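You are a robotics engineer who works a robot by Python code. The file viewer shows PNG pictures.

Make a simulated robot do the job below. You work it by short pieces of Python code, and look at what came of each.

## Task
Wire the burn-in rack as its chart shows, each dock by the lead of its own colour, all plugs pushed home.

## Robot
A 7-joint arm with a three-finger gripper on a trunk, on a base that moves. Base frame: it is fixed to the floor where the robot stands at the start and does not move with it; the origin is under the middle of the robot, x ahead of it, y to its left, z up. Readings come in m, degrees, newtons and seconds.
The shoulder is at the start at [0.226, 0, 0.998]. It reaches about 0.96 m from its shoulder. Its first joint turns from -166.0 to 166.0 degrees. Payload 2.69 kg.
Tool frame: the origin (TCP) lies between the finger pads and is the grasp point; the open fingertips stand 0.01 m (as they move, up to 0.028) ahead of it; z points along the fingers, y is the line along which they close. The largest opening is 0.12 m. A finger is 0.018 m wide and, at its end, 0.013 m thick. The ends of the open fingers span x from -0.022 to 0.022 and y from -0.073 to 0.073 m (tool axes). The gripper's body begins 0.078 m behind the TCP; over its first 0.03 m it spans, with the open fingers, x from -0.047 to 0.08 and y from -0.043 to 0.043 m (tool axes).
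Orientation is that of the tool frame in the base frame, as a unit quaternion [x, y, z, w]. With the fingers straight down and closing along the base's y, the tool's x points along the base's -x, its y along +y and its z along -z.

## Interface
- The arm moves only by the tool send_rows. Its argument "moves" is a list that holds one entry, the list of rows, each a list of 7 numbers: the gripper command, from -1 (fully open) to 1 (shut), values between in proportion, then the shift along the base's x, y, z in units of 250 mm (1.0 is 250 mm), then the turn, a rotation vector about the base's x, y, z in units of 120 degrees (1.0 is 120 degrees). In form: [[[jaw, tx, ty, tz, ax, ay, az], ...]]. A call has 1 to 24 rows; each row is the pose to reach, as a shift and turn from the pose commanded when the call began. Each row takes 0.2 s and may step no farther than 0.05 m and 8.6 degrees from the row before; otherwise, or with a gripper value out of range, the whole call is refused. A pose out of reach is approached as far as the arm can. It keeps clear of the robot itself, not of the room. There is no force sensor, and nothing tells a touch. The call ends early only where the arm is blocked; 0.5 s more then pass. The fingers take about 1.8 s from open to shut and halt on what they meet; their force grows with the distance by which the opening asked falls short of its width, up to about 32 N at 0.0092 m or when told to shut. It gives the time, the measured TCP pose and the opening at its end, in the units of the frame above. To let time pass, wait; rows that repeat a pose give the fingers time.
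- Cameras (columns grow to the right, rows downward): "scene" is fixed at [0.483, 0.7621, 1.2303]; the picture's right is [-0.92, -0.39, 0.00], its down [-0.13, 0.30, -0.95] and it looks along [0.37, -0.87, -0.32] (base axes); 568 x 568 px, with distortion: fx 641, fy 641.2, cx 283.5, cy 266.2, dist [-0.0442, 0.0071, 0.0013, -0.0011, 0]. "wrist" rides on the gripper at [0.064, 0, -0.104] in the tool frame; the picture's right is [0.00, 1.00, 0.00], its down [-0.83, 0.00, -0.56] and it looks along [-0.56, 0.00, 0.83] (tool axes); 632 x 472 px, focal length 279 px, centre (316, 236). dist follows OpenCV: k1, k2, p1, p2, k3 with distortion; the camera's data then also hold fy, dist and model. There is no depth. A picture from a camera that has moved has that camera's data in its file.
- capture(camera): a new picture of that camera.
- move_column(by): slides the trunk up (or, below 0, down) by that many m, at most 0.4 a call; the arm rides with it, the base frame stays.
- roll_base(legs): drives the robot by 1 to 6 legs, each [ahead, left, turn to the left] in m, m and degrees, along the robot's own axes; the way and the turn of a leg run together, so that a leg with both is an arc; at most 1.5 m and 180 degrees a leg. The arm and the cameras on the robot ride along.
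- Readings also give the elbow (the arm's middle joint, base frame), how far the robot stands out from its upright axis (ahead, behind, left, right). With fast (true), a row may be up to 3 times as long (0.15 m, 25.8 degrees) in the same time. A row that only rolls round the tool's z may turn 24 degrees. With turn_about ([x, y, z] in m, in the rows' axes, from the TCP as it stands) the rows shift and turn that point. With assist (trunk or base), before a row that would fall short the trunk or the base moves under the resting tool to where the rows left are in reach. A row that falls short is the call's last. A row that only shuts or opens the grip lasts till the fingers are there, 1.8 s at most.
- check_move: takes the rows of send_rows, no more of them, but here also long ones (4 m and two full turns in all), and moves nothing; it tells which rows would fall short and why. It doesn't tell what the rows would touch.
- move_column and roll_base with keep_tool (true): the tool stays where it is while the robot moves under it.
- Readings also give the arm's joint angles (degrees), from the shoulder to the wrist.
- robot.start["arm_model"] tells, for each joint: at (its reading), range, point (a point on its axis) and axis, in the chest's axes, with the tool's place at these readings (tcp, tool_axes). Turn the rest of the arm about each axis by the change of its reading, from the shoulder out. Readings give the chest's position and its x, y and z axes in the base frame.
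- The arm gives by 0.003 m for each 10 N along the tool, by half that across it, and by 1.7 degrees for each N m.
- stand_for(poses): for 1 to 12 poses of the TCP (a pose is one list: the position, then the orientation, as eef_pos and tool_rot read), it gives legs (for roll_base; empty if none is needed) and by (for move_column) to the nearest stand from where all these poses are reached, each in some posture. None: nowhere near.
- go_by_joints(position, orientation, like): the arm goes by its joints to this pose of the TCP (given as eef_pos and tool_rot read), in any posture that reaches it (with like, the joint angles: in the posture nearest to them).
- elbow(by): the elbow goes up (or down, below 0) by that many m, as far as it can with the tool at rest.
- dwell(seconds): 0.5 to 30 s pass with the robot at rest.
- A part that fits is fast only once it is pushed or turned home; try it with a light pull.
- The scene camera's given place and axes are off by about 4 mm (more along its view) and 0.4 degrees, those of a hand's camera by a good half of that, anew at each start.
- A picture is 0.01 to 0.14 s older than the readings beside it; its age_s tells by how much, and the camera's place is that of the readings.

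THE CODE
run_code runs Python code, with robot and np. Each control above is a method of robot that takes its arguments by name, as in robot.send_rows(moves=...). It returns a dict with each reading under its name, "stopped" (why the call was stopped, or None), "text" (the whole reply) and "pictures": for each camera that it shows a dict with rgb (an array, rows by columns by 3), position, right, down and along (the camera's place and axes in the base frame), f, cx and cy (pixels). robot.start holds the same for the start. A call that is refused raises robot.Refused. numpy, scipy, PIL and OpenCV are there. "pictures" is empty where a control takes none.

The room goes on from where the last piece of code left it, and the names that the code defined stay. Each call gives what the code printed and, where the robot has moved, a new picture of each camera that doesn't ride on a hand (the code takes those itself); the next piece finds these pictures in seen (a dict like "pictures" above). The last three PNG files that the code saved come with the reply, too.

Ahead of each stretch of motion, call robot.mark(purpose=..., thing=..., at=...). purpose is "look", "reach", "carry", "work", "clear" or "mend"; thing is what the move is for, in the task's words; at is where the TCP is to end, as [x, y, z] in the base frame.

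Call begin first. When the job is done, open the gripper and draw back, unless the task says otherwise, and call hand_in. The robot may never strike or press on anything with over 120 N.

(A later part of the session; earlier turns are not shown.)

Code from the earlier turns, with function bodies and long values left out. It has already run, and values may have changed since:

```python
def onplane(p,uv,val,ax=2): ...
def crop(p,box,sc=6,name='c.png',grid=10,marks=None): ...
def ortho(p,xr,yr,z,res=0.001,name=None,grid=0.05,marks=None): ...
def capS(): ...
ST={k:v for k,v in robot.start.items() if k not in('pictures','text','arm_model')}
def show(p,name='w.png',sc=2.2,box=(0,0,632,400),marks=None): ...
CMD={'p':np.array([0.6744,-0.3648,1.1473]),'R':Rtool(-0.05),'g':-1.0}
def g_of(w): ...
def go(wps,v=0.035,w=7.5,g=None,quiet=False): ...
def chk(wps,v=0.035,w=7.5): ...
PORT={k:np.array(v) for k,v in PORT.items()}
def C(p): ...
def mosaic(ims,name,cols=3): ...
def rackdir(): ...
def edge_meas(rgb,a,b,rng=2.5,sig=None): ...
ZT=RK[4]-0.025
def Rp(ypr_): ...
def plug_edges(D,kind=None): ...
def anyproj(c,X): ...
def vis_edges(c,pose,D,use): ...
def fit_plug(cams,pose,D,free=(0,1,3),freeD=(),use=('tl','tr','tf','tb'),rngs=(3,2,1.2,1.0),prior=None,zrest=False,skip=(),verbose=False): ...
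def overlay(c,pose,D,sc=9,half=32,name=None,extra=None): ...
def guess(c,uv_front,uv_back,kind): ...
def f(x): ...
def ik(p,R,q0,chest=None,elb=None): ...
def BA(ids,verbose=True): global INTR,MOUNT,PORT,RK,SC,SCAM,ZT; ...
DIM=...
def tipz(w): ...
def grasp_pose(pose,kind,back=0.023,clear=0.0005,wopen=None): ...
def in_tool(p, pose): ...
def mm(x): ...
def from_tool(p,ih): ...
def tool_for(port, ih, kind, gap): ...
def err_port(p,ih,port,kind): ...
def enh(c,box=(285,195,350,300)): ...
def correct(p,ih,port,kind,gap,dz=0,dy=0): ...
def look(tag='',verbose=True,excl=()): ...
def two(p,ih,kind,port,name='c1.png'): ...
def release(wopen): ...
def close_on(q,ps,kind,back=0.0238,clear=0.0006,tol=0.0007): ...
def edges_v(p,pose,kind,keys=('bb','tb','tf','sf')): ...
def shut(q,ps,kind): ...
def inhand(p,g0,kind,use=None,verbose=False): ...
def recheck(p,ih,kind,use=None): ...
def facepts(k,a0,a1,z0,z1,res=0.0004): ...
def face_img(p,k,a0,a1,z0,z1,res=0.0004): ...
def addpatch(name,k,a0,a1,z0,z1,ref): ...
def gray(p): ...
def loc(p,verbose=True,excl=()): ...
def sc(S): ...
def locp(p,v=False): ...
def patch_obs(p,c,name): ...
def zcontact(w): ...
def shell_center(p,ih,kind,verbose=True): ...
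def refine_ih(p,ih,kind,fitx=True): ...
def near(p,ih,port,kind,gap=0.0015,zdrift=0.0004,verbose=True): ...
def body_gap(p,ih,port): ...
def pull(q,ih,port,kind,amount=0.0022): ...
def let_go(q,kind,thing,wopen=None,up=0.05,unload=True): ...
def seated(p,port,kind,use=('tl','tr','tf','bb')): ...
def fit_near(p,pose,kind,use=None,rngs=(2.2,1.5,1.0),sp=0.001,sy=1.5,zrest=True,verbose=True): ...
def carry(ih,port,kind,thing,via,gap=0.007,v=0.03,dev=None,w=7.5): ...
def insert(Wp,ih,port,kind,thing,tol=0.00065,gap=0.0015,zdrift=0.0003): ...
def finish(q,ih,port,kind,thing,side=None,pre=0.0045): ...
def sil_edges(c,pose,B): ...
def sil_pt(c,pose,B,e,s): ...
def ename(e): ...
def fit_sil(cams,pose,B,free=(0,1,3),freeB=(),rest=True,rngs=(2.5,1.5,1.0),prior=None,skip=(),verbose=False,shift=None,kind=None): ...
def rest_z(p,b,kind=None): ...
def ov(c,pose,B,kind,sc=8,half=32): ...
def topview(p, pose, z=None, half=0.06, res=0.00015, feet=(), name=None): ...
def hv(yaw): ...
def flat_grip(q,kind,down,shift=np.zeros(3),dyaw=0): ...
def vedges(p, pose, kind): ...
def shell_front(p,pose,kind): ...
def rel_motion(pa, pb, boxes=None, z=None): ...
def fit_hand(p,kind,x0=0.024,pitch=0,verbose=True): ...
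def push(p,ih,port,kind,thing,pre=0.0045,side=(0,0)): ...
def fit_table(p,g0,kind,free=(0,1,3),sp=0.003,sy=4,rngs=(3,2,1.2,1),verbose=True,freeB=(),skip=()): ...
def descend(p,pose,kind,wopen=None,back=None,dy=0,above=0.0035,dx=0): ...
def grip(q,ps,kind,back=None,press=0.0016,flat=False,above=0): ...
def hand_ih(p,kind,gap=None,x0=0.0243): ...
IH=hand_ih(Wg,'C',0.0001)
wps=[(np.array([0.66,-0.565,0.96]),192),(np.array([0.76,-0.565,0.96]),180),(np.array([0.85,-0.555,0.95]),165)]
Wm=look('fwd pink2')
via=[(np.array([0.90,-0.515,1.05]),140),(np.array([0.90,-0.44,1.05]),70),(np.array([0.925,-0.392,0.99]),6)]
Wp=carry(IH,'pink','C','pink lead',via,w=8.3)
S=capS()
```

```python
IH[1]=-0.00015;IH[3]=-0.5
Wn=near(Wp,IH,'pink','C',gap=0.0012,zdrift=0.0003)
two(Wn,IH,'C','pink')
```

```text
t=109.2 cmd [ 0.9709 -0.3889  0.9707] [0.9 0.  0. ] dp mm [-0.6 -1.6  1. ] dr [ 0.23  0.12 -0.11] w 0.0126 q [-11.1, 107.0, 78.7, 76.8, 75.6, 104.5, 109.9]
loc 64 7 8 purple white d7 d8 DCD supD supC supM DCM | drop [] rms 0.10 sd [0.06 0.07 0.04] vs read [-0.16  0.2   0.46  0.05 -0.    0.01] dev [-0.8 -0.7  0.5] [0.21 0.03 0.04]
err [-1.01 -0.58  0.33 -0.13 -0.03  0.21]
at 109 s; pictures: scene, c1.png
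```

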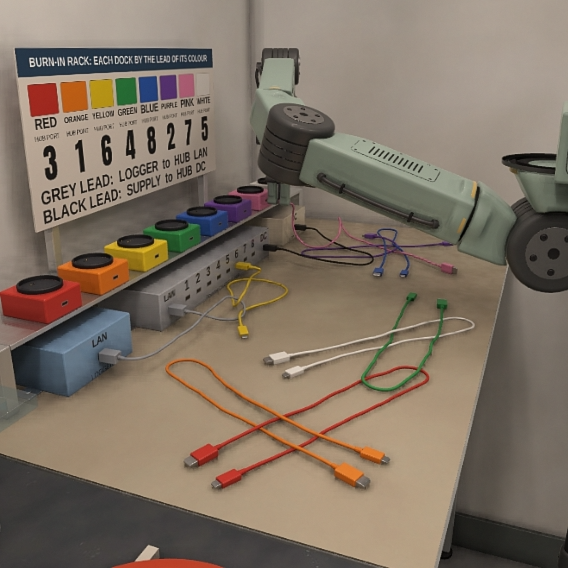

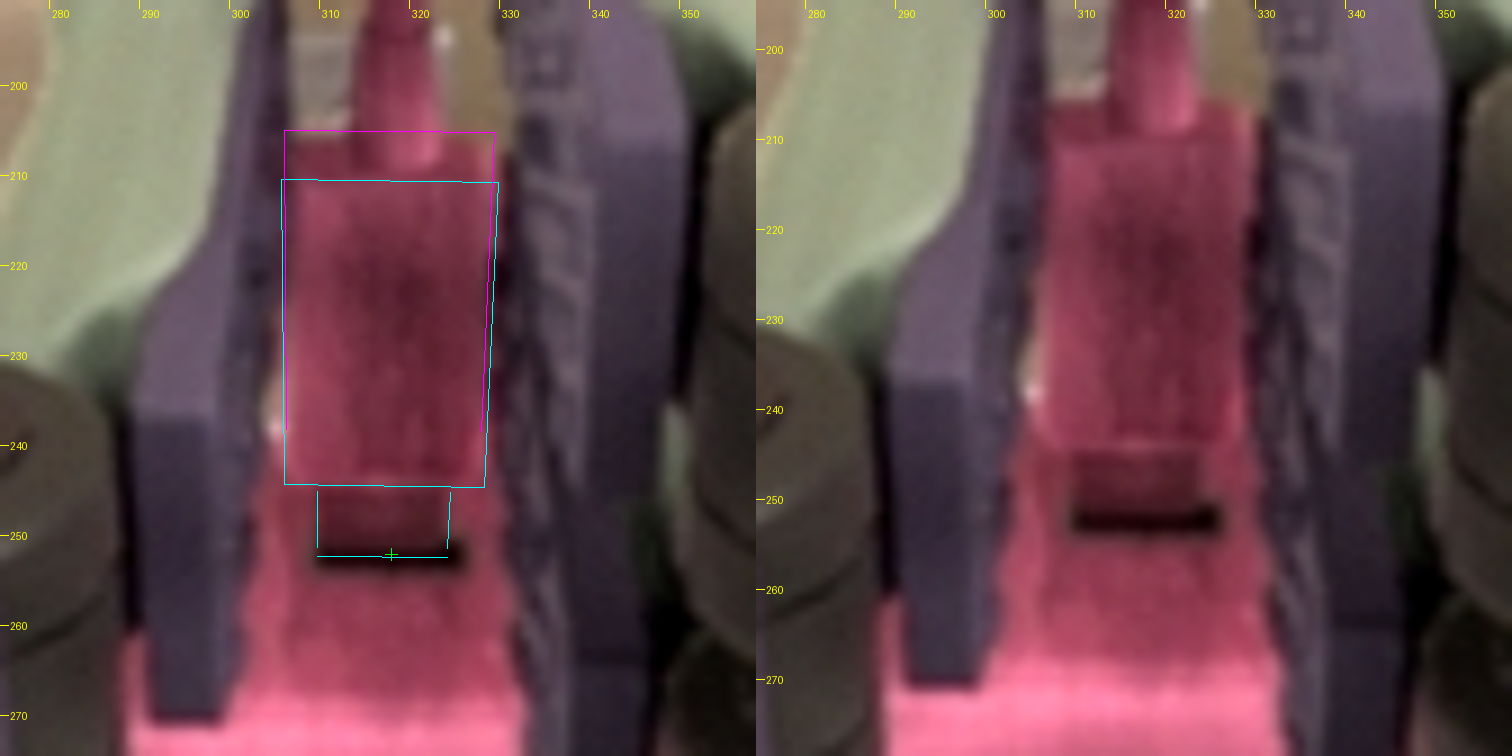

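```python
n,l=rackdir();y=CMD['ypr'].copy();t0=CMD['p']+l*0.0006+[0,0,-0.0003]
robot.mark(purpose='work',thing='pink lead into pink dock',at=list(map(float,tool_for('pink',IH,'C',-0.0068)[0])))
go([(t0+0.0006*n,y),(t0+0.002*n,y),(t0+0.0045*n,y),(t0+0.0045*n,y)])
We=look('enter');print(mm(err_port(We,IH,'pink','C')));two(We,IH,'C','pink')
```

```text
t=110.2 cmd [ 0.9754 -0.3882  0.9704] [0.9 0.  0. ] dp mm [-3.6 -0.4  1.2] dr [ 0.11  0.34 -0.22] w 0.0126 q [-10.8, 106.9, 78.9, 75.8, 75.6, 104.7, 110.6]
loc 65 7 purple white d7 d8 DCD supD supC supM DCM | drop ['8'] rms 0.13 sd [0.06 0.07 0.04] vs read [ 1.34  0.3  -0.16  0.12 -0.01  0.05] dev [-2.4 -0.9  0.9] [0.21 0.28 0.04]
[ 1.81 -0.17  0.3  -0.12 -0.28  0.21]
at 110 s; pictures: scene, c1.png
```

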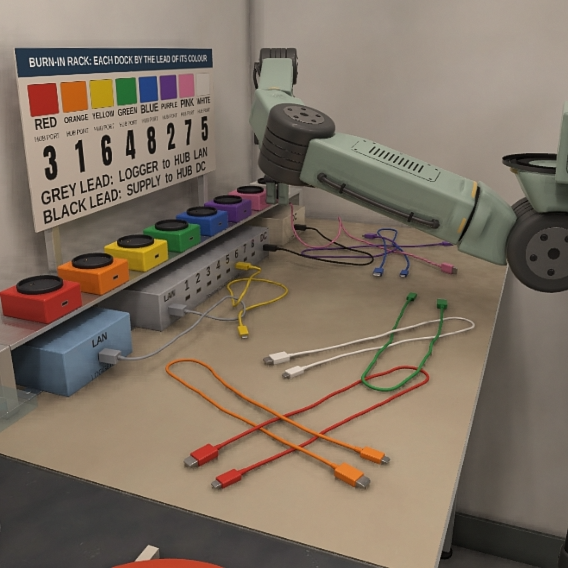

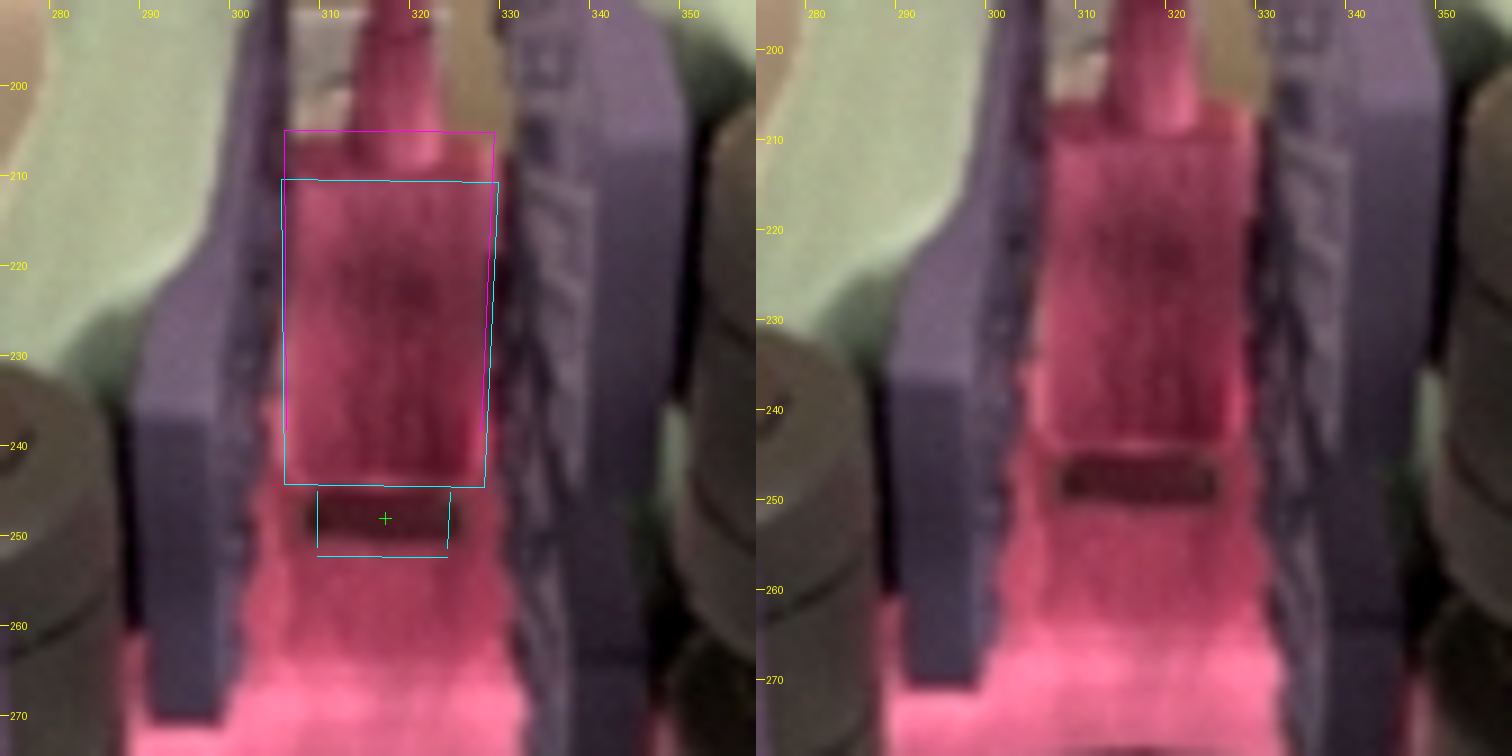

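```python
d=body_gap(We,IH,'pink')+0.0032
t=CMD['p']+d*n
go([(t,y),(t,y)],v=0.003)
Wa=look('pushed');print('gap %.2f'%(body_gap(Wa,IH,'pink')*1000),mm(err_port(Wa,IH,'pink','C')))
ims=[crop(enh(C(Wa)),(275,195,359,279),8,None)]
if body_gap(Wa,IH,'pink')<0.0013:
    Wb,g=pull(Wa,IH,'pink','C',amount=0.0018); ims.append(crop(enh(C(Wb)),(275,195,359,279),8,None))
mosaic(ims,'c1.png',2)
```

```text
t=111.1 cmd [ 0.9836 -0.3881  0.9704] [0.9 0.  0. ] dp mm [-6.  -0.8  0.5] dr [ 0.22  1.03 -0.22] w 0.0126 q [-10.0, 106.8, 79.2, 73.6, 75.5, 105.3, 112.0]
loc 66 7 8 white d7 DCD supC supM | drop [] rms 0.13 sd [0.1  0.11 0.06] vs read [-0.22 -0.5   1.22  0.17  0.1   0.06] dev [-5.4 -1.1  1.4] [ 0.4   1.06 -0.03]
gap 0.19 [ 6.61 -0.32  0.36 -0.19 -1.06  0.4 ]
t=112.0 cmd [ 0.9763 -0.3882  0.9704] [0.9 0.  0. ] dp mm [ 1.4 -1.   1.1] dr [-0.11 -0.12 -0.11] w 0.0126 q [-10.8, 106.9, 79.0, 75.4, 76.0, 104.4, 111.1]
loc 67 7 8 white d8 DCD supD supC supM DCM | drop [] rms 0.13 sd [0.09 0.11 0.05] vs read [-0.32 -0.53 -0.12  0.14  0.06  0.01] dev [ 1.2 -0.8  0.8] [ 0.05 -0.1   0.05]
after pull: body gap 0.27 mm err [ 6.53 -0.19  0.4  -0.12  0.1   0.05]
at 112 s; pictures: scene, c1.png
```

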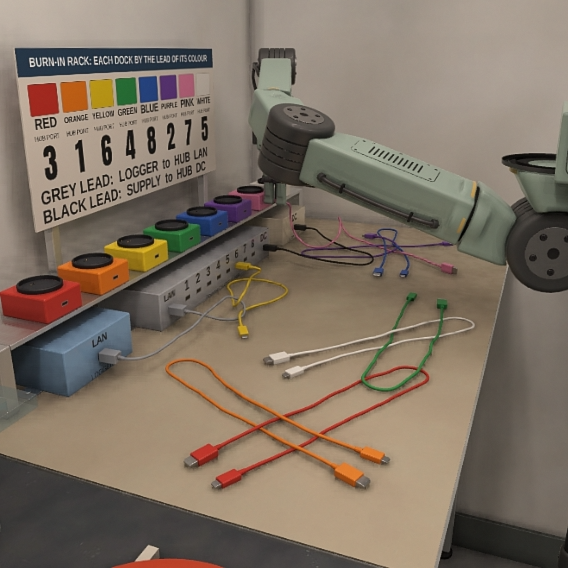

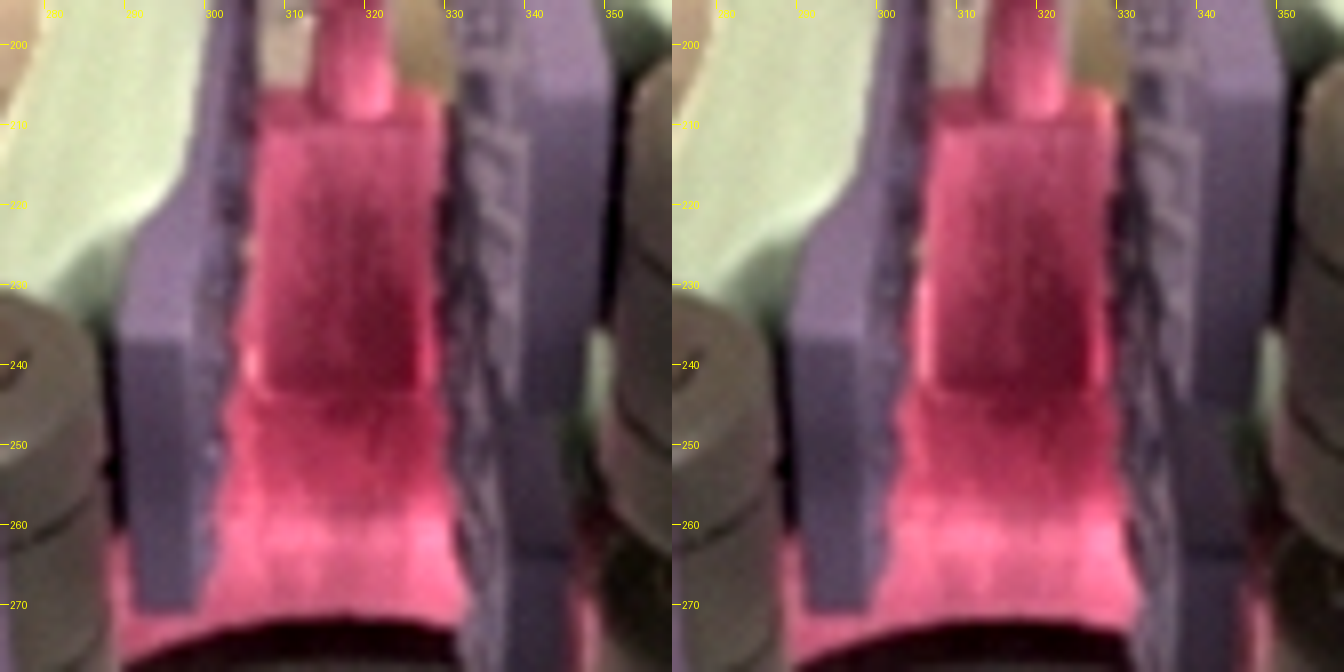

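```python
Wr=let_go(Wb,'C','pink lead',up=0.04);q_=seated(Wr,'pink','C')
overlay(enh(C(Wr)),q_,DIM['C'],9,40,'c1.png')
S=capS();SS=sc(S)
BA_=guess(SS,(376.5,270),(378.5,266.5),'A');print(BA_)
gp,gy,wo=grasp_pose(np.r_[BA_[:3],92,0,0],'A')
robot.mark(purpose='reach',thing='blue lead',at=list(map(float,gp)))
go([(np.array([0.88,-0.39,1.03]),5),(np.array([0.76,-0.39,1.03]),25)],v=0.04,g=g_of(0.025))
Wv=look('heap');show(Wv,'w1.png')
ortho(C(Wv),(0.56,1.0),(-0.66,-0.15),ZT+0.004,0.0005,'o1.png')
```

```text
loc 68 8 blue purple white supD supC supM | drop [] rms 0.07 sd [0.08 0.09 0.06] vs read [ 0.06 -0.14  0.51  0.05 -0.    0.04] dev [-0.8 -0.1  0.2] [-0.04 -0.25  0.05]
   [(0, 'tl', 0.45), (0, 'tl', -1.16), (0, 'tr', -0.29), (0, 'tr', 0.4), (0, 'tf', 0.11), (0, 'bb', -0.32)]
pink seated gap 0.69 side 1.00 yaw 4.9 e 0.56
len 0.0207
[ 0.7476 -0.3058  0.8527 94.7784  0.      0.    ]
t=115.2 cmd [ 0.76 -0.39  1.03] [25.  0.  0.] dp mm [-0.8 -0.3 -0.7] dr [ 0.19 -0.31  0.07] w 0.0243 q [-17.9, 115.9, 65.9, 107.6, 57.5, 102.8, 55.9]
loc 69 7 8 white d7 DCD DCC supD supC supM DCM | drop [] rms 0.05 sd [0.2  0.29 0.29] vs read [ 0.   -0.03  0.16  0.07 -0.02 -0.03] dev [ 0.3 -0.3 -1.3] [ 0.17 -0.34  0.13]
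at 115 s; pictures: scene, c1.png, w1.png, o1.png
```

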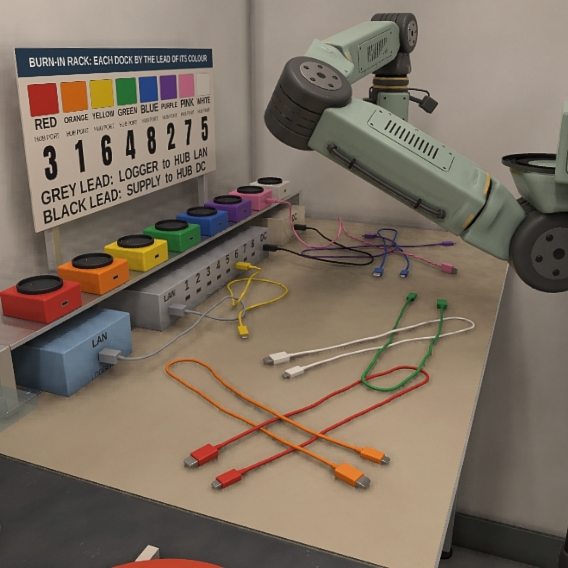

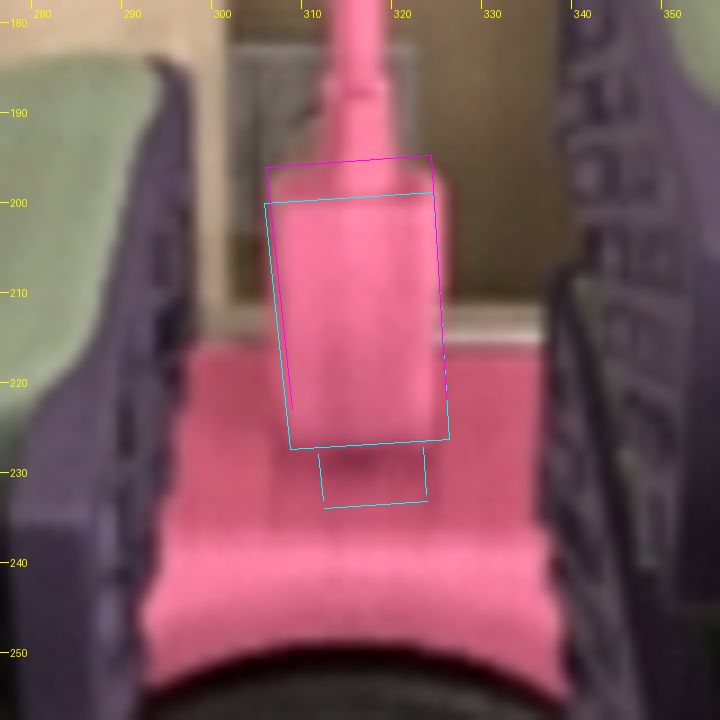

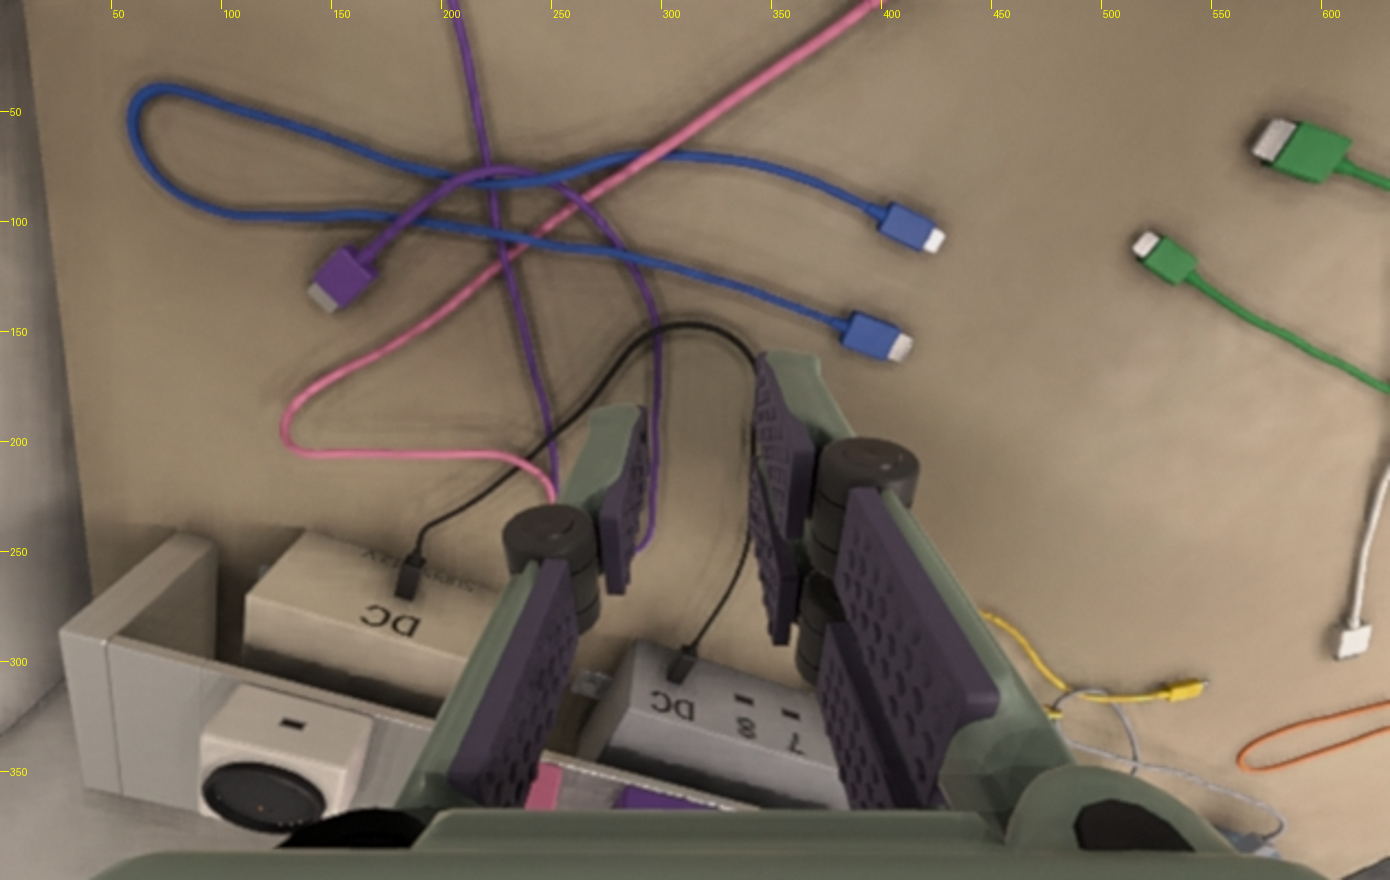

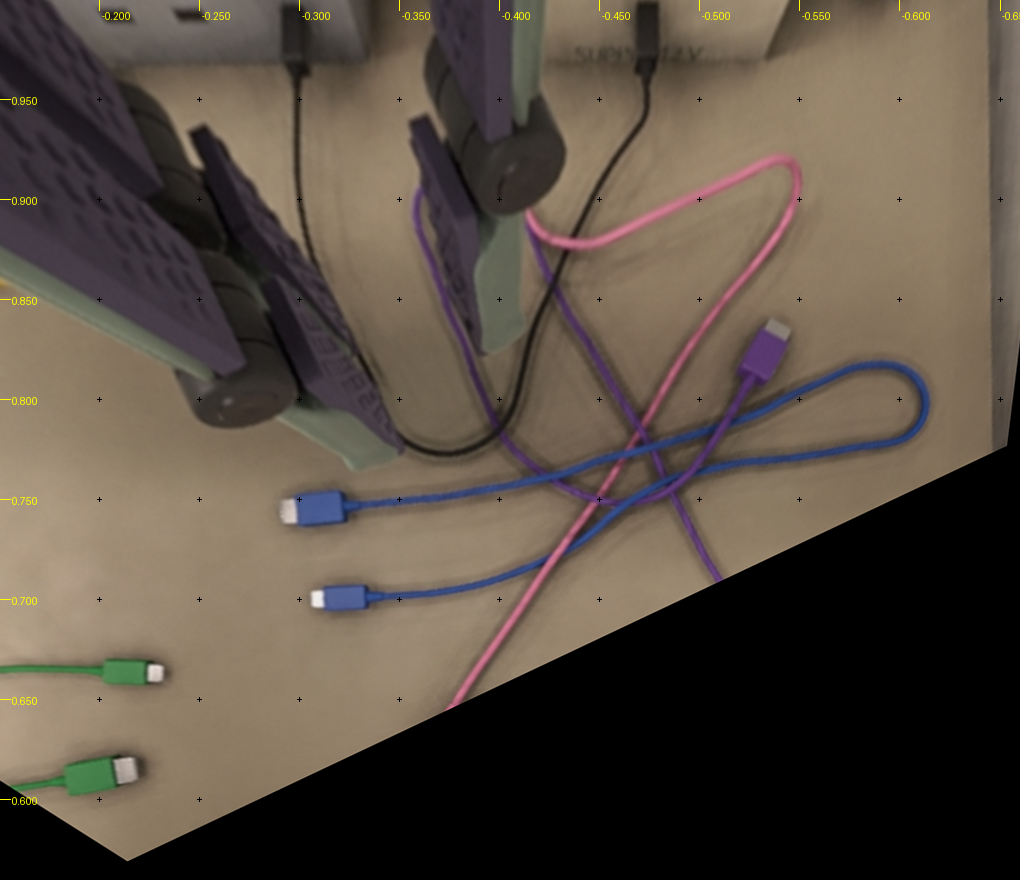

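```python
BA_,_,e=fit_table(Wv,guess(C(Wv),(405,156),(385,149),'A'),'A');print(BA_,e)
gp,gy,wo=grasp_pose(BA_,'A')
go([(gp+[0,-0.01,0.08],gy-10),(gp+[0,0,0.05],gy)],v=0.04,w=8.3,g=g_of(0.025))
Wh=look('hover blueA')
BA_,_,e=fit_table(Wh,BA_,'A');print(BA_,e)
q,ps=descend(Wh,BA_,'A')
Wg,IH0=grip(q,ps,'A')
```

```text
len 0.0221
   0x:RT=0.18 0x:RT=0.05 0x:LD=-0.14 0x:LD=-0.07 0y:BD=-0.66 0y:BD=-0.80 0y:FT=0.21 0y:FT=0.22 sd [0.27 0.26 1.33] shift [[0.0, 0.0]]
[ 0.7447 -0.299   0.8527 95.6518  0.      0.    ] 0.39144036842424956
t=117.6 cmd [ 0.747  -0.3219  0.9272] [95.7  0.   0. ] dp mm [-0.3 -0.9 -0.8] dr [-0.24 -0.09 -0.38] w 0.0243 q [-31.7, 110.1, 70.8, 127.0, 62.6, 92.2, -14.8]
loc 70 4 5 | drop [] rms 0.05 sd [0.41 0.4  0.41] vs read [ 0.25 -0.21  0.42  0.02 -0.07  0.  ] dev [ 0.5 -0.5 -0.8] [-0.16 -0.1  -0.21]
   0x:RT=-0.02 0x:RT=-0.02 0x:LT=-0.09 0x:LT=0.17 0y:BD=0.00 0y:BD=-0.93 0y:FT=0.51 0y:FT=-0.08 sd [0.19 0.13 0.82] shift [[0.0, 0.0]]
[ 0.7446 -0.2988  0.8527 94.944   0.      0.    ] 0.3831012551480963
t=118.7 cmd [ 0.7462 -0.3225  0.882 ] [94.9  0.   0. ] dp mm [-0.5  0.  -0.1] dr [-0.08  0.08 -0.  ] w 0.0243 q [-31.2, 107.7, 76.6, 130.1, 68.0, 88.3, -15.8]
loc 71  | drop [] rms 0.00 sd [0.5 0.5 0.5] vs read [0. 0. 0. 0. 0. 0.] dev [-0.  -0.3 -0.4] [-0.04 -0.02  0.15]
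   0x:RT=0.28 0x:RT=0.31 0x:LT=-0.37 0x:LT=-0.22 0y:BD=-0.83 0y:BD=-1.05 0y:FT=0.18 0y:FT=0.24 0z:BR=1.04 0z:BL=-1.18 sd [0.25 0.16 1.09] shift [[0.0, 0.0]]
plug in tool [ 24.06   0.14 -28.91  -0.01   0.04   0.01] e 0.69 above contact 3.9 mm
t=120.0 cmd [ 0.7462 -0.3225  0.876 ] [94.9  0.   0. ] dp mm [-0.2 -0.9  2.2] dr [-0. -0. -0.] w 0.0159 q [-31.1, 107.6, 77.3, 130.4, 68.5, 88.0, -16.0]
loc 72  | drop [] rms 0.00 sd [0.5 0.5 0.5] vs read [0. 0. 0. 0. 0. 0.] dev [ 0.6 -1.   2.2] [ 0.07 -0.    0.2 ]
tip gap 0.96 by reading before: 4.37, commanded down 5.97
   0x:RT=-0.11 0x:LT=0.02 0x:LT=0.08 0y:BD=-0.29 0y:BD=-0.64 0y:FT=0.19 0y:FT=0.28 sd [0.15 0.15 0.7 ] shift [[0.0, 0.0]]
in hand [ 24.38  -0.2  -24.82  -0.38  -0.07   0.01] e 0.30
edges {'bb': array([201.48,  11.98]), 'tb': array([210.26,  41.59]), 'tf': array([245.35, 132.44])}
at 120 s; pictures: scene, g.png
```

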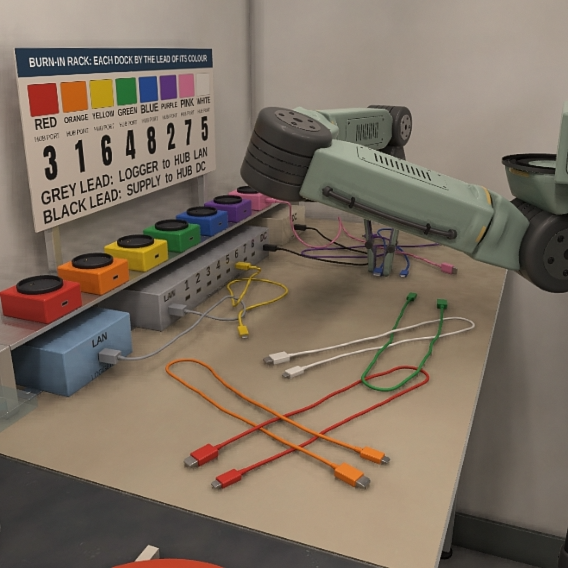

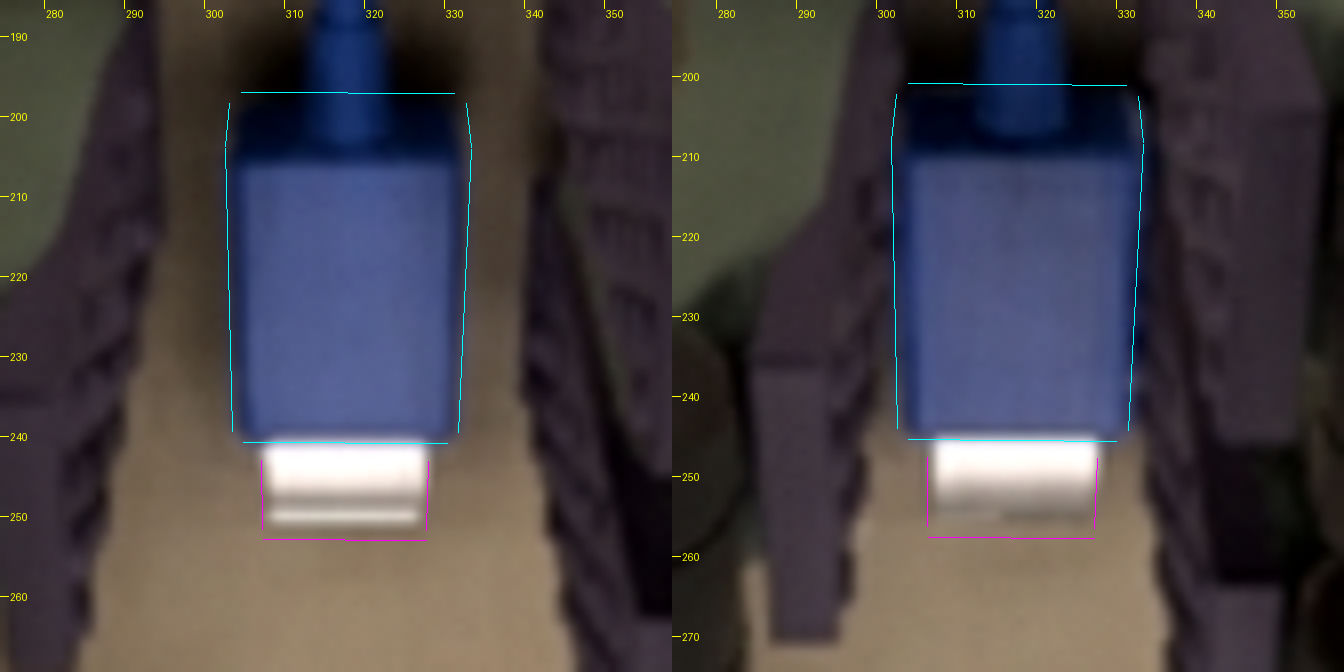

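```python
import inspect
S=capS(); sc(S)
show(Wg,'w.png')
print({k:np.round(v,4) for k,v in PORT.items()})
print(ST)
```

```text
{'1': array([ 0.9683, -0.0199,  0.8739]), '2': array([ 0.9686, -0.0539,  0.8739]), '3': array([ 0.9689, -0.0879,  0.8739]), '4': array([ 0.9693, -0.1219,  0.8739]), '5': array([ 0.9696, -0.1559,  0.8739]), '6': array([ 0.97  , -0.1899,  0.8739]), '7': array([ 0.9703, -0.2239,  0.8739]), '8': array([ 0.9707, -0.2579,  0.8739]), 'LAN': array([0.9678, 0.0292, 0.8739]), 'DC': array([ 0.9711, -0.3068,  0.8739]), 'sup': array([ 0.9728, -0.4688,  0.8739]), 'log': array([0.9662, 0.191 , 0.8739]), 'red': array([0.996 , 0.2114, 0.9457]), 'orange': array([0.997 , 0.1114, 0.9457]), 'yellow': array([0.998 , 0.0114, 0.9457]), 'green': array([ 0.999 , -0.0886,  0.9457]), 'blue': array([ 1.    , -0.1886,  0.9457]), 'purple': array([ 1.001 , -0.2886,  0.9457]), 'pink': array([ 1.002 , -0.3886,  0.9457]), 'white': array([ 1.003 , -0.4886,  0.9457])}
{'stopped': None, 'time': 120.0, 'eef_pos': [0.746, -0.3234, 0.8782], 'tool_rot': [0.737, -0.676, 0.0, 0.0], 'gripper_width': 0.0159, 'joint angles': [-31.1, 107.6, 77.3, 130.4, 68.5, 88.0, -16.0], 'elbow': [0.7818, 0.0355, 1.1132], "joints allow a turn about the tool's z of": [190.0, -160.0], 'trunk travel left (down, up)': [-0.575, 0.038], 'robot x, y, heading': [0.2458, -0.1059, -0.1], 'stands out': [0.605, 0.306, 0.306, 0.306], 'chest position': [0.3716, -0.1093, 0.9964], 'chest axes': [[1.0, -0.0018, 0.0002], [0.0018, 1.0, -0.0001], [-0.0002, 0.0001, 1.0]]}
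at 120 s; pictures: w.png
```

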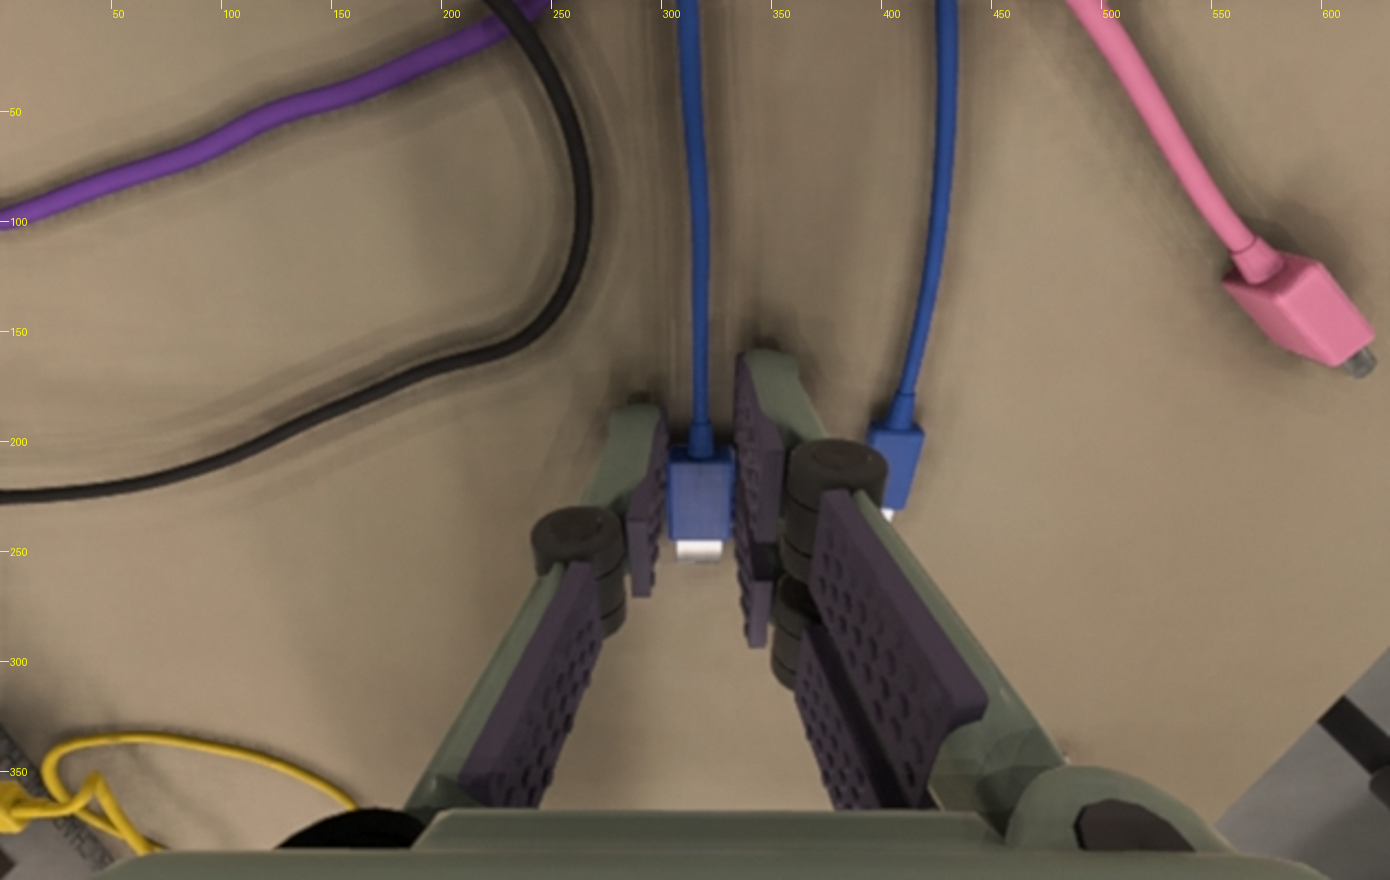

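```python
show(sc(S),'s.png')
ortho(sc(S),(0.5,1.05),(-0.65,0.38),ZT+0.003,0.0008,'o.png')
IH=hand_ih(Wg,'A',0.0005)
```

```text
0x:RT=0.14 0x:LT=0.08 0x:LT=-0.72 0y:BD=-0.31 0y:BD=-0.43 0y:FT=0.14 0y:FT=0.33 sd [0.21 0.14 0.86] shift [[0.0, 0.0]]
in hand [ 24.56  -0.45 -25.08  -1.17  -0.07   0.01] e 0.37
shell centre y -0.01 mm at x 29.8, width 11.40, strength 99
ih [ 24.21  -0.22 -25.08  -0.72   0.     0.  ]
at 120 s; pictures: s.png, o.png
```

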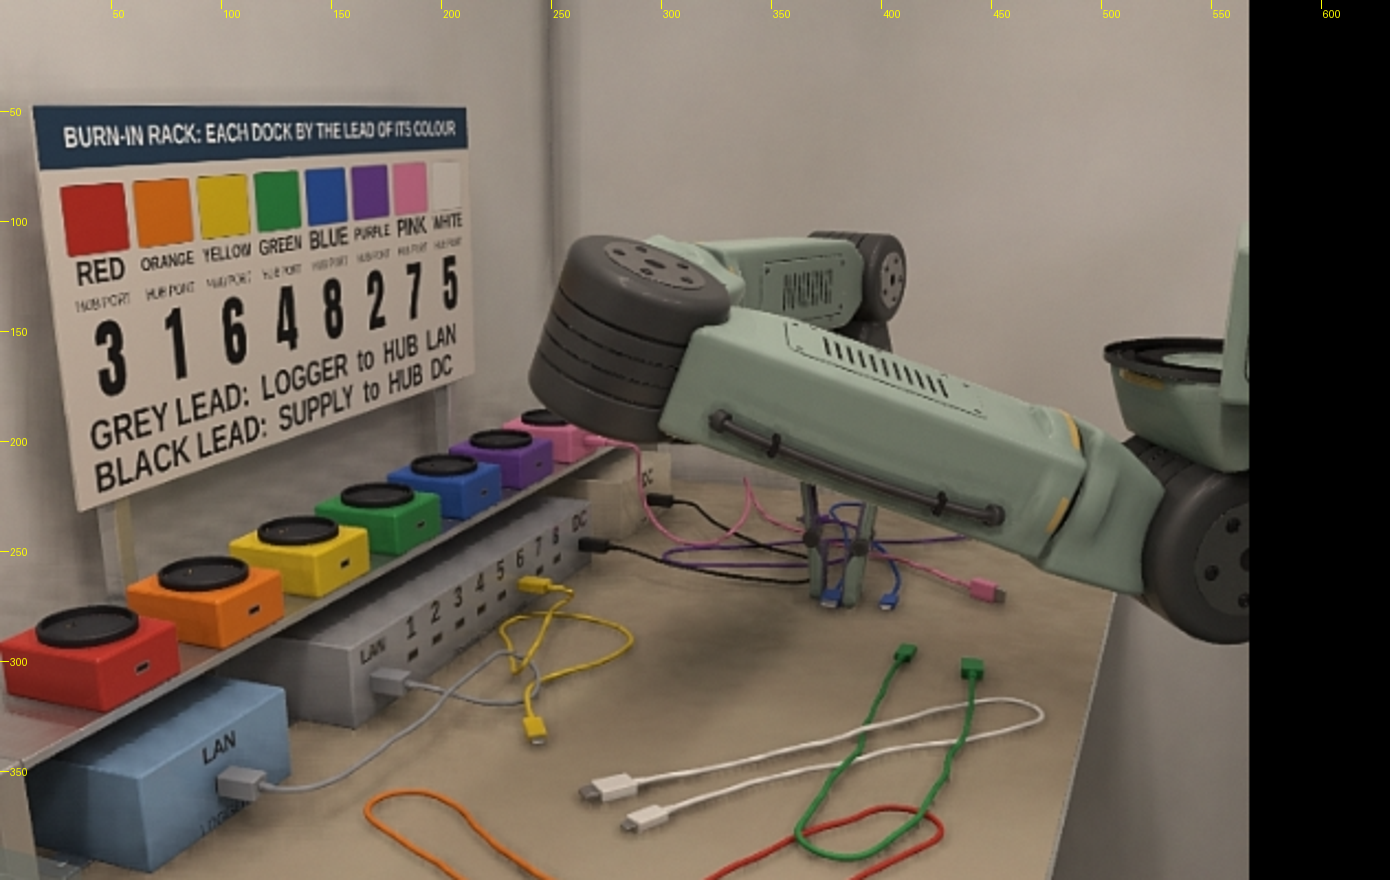

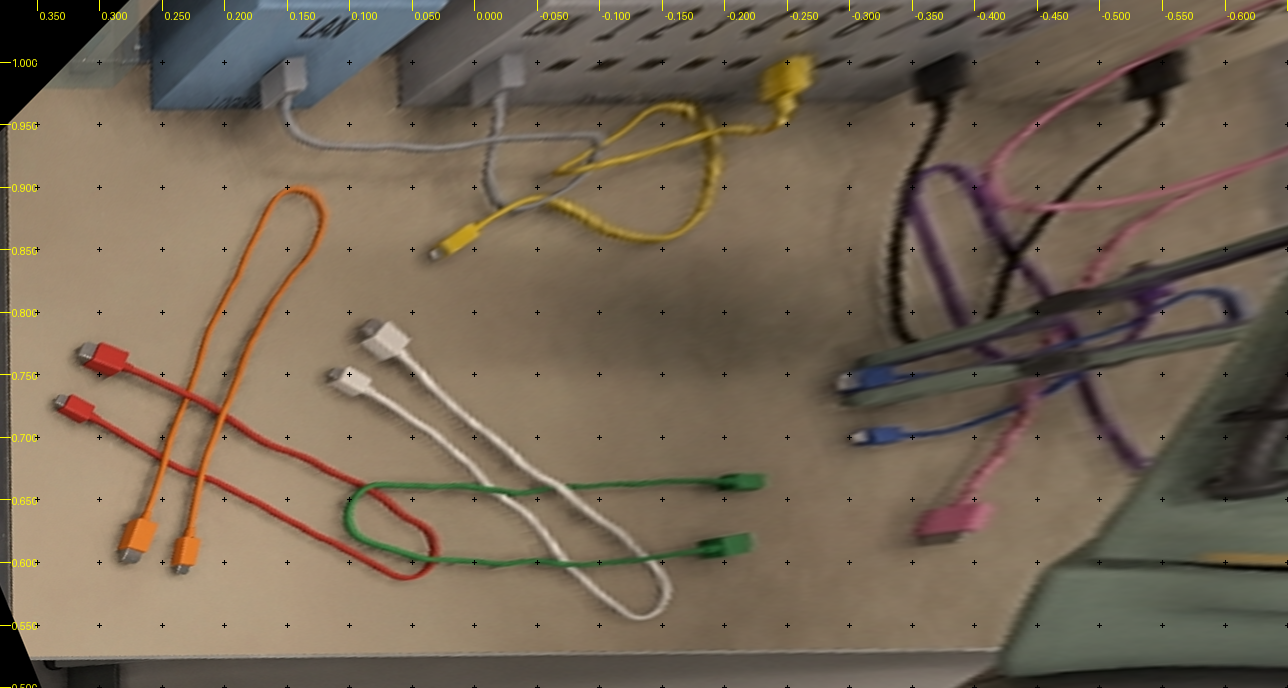

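```python
robot.mark(purpose='carry',thing='blue lead, hub plug',at=list(map(float,tool_for('8',IH,'A',0.007)[0])))
go([([0.746,-0.315,0.892],95),([0.755,-0.22,0.905],88),([0.775,-0.12,0.91],72),([0.79,-0.05,0.915],55)],v=0.03)
W=look('pull blue'); show(W,'w.png')
S=capS(); show(sc(S),'s.png'); ortho(sc(S),(0.5,1.05),(-0.65,0.38),ZT+0.003,0.0008,'o.png')
```

```text
t=122.9 cmd [ 0.79  -0.05   0.915] [55.  0.  0.] dp mm [ 0.3  0.4 -1.5] dr [-0.1  -0.05  0.03] w 0.0159 q [-79.6, 101.2, 67.5, 132.3, 66.5, 98.3, 68.1]
loc 73 1 2 3 4 d2 d3 | drop [] rms 0.12 sd [0.15 0.26 0.3 ] vs read [ 0.14 -0.47  0.86  0.09 -0.07  0.04] dev [ 0.2  0.5 -0.3] [ 0.12 -0.17  0.27]
at 123 s; pictures: scene, w.png, s.png, o.png
```

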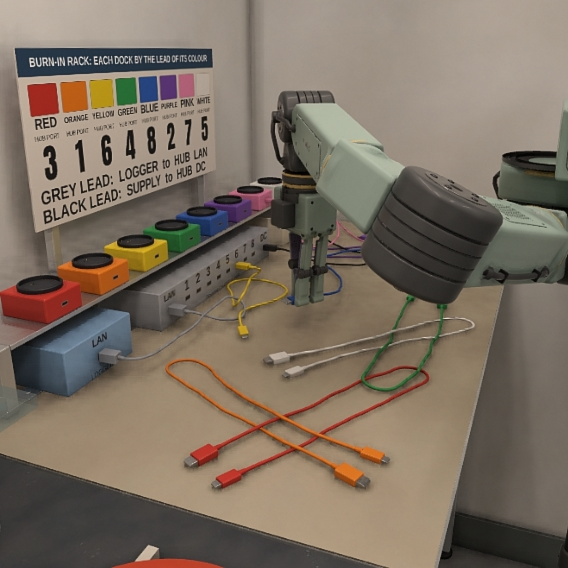

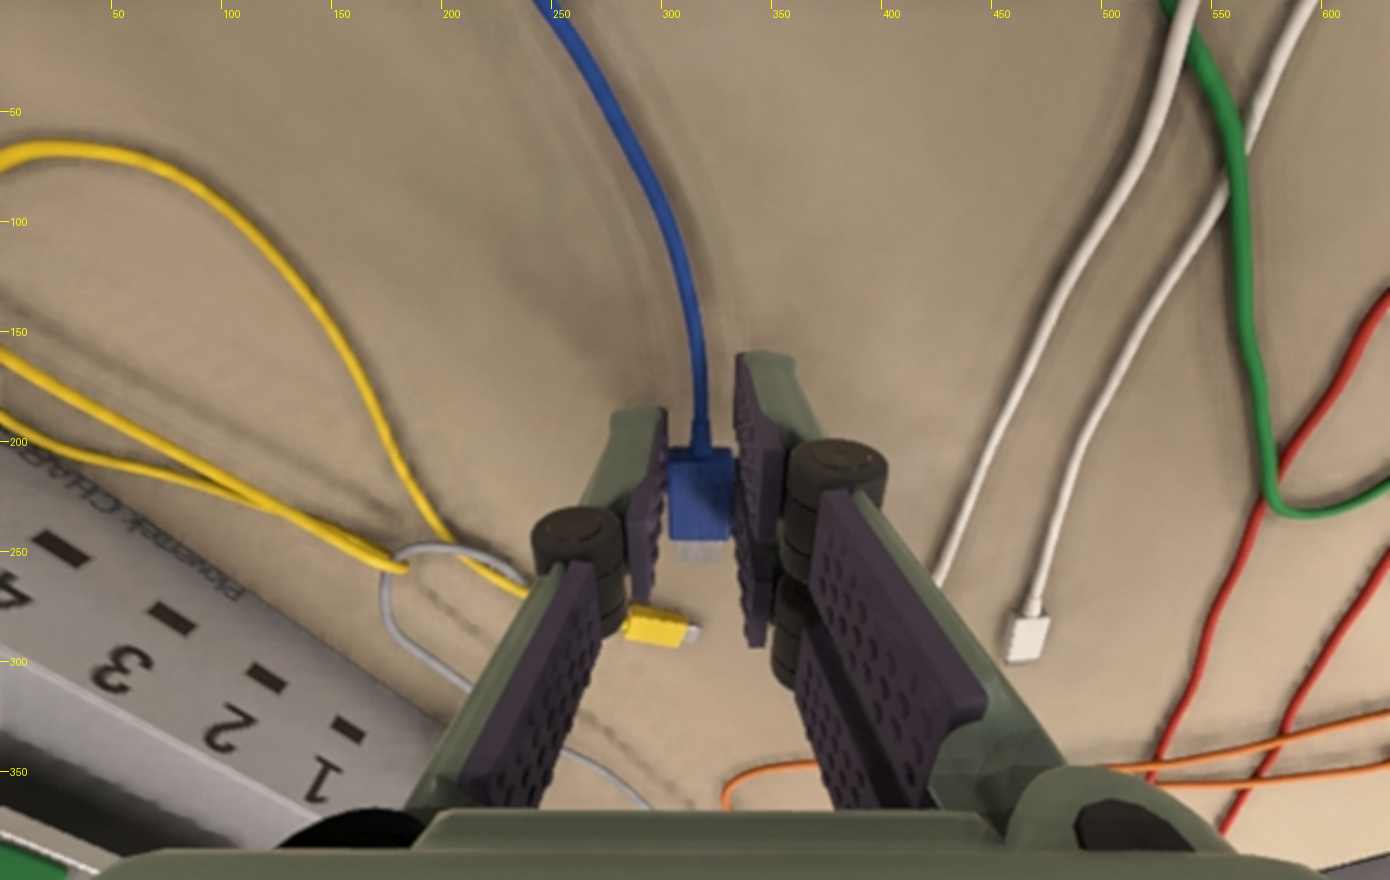

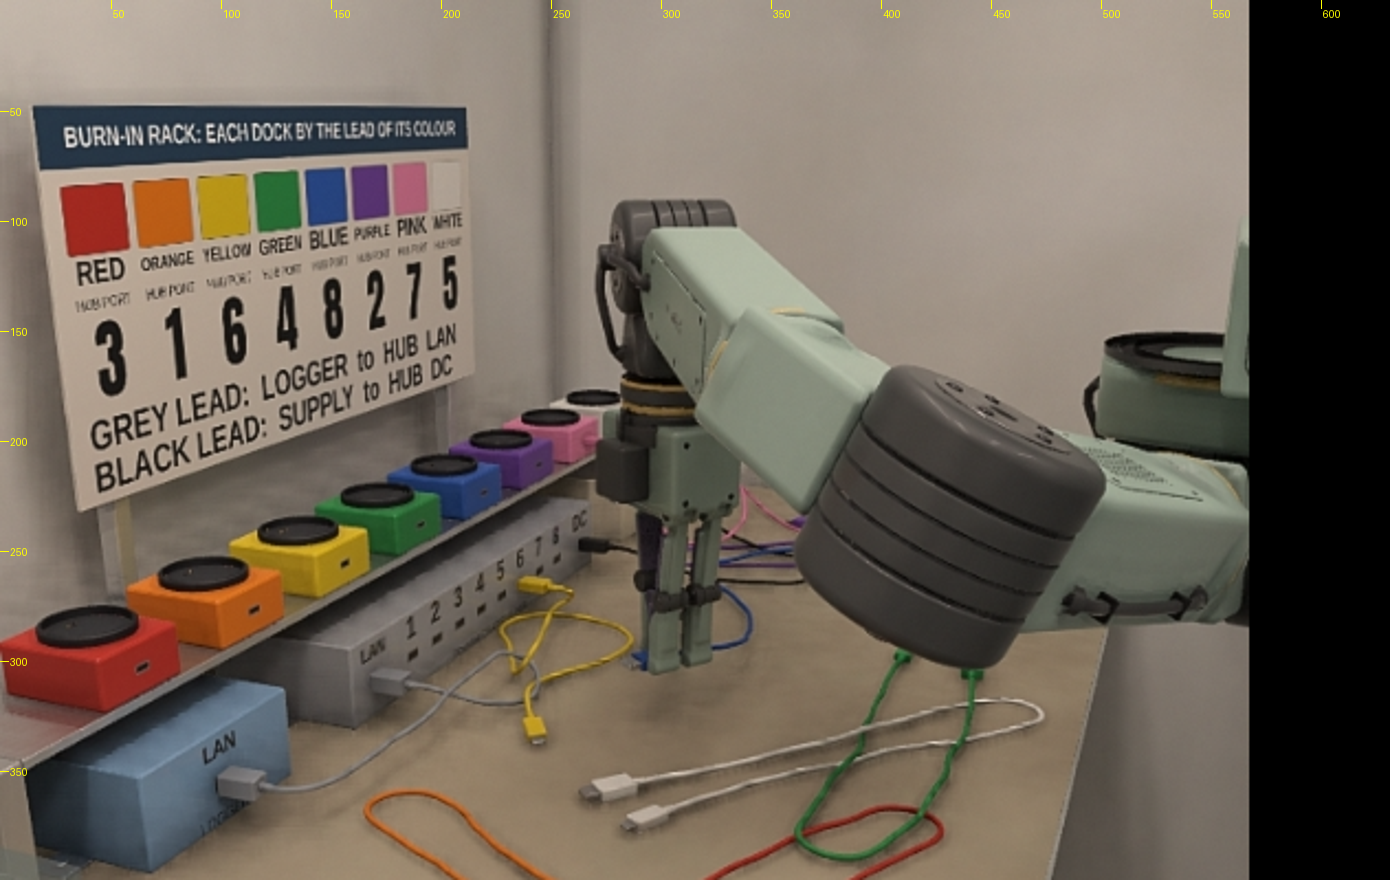

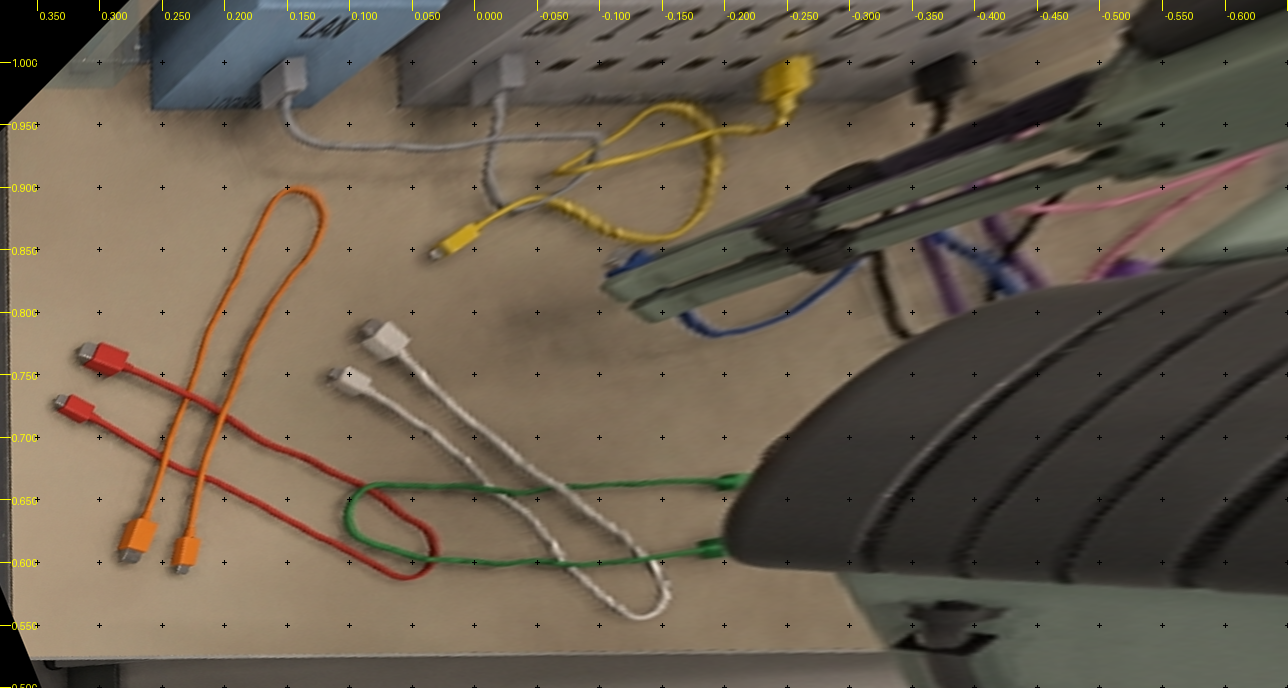

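```python
Wp=carry(IH,'8','A','blue lead, hub plug',[([0.81,-0.11,0.925],35),([0.85,-0.21,0.922],10),([0.885,-0.255,0.91],1.3)],w=8.3)
show(Wp,'w.png'); two(Wp,IH,'A','8')
S=capS(); show(sc(S),'s.png')
```

```text
t=126.1 cmd [ 0.9304 -0.2584  0.8981] [1.3 0.  0. ] dp mm [-0.2 -0.1 -0.4] dr [ 0.    0.   -0.15] w 0.0159 q [-35.3, 100.8, 78.7, 103.9, 76.8, 98.2, 108.1]
loc 74 3 4 5 d5 d8 DCC | drop [] rms 0.12 sd [0.07 0.05 0.09] vs read [-0.03  0.4   0.02  0.06 -0.    0.04] dev [0.5 0.2 0.2] [ 0.05 -0.14  0.11]
err [-5.97  0.28 -0.54  0.11  0.14  0.05]
at 126 s; pictures: scene, w.png, c1.png, s.png
```

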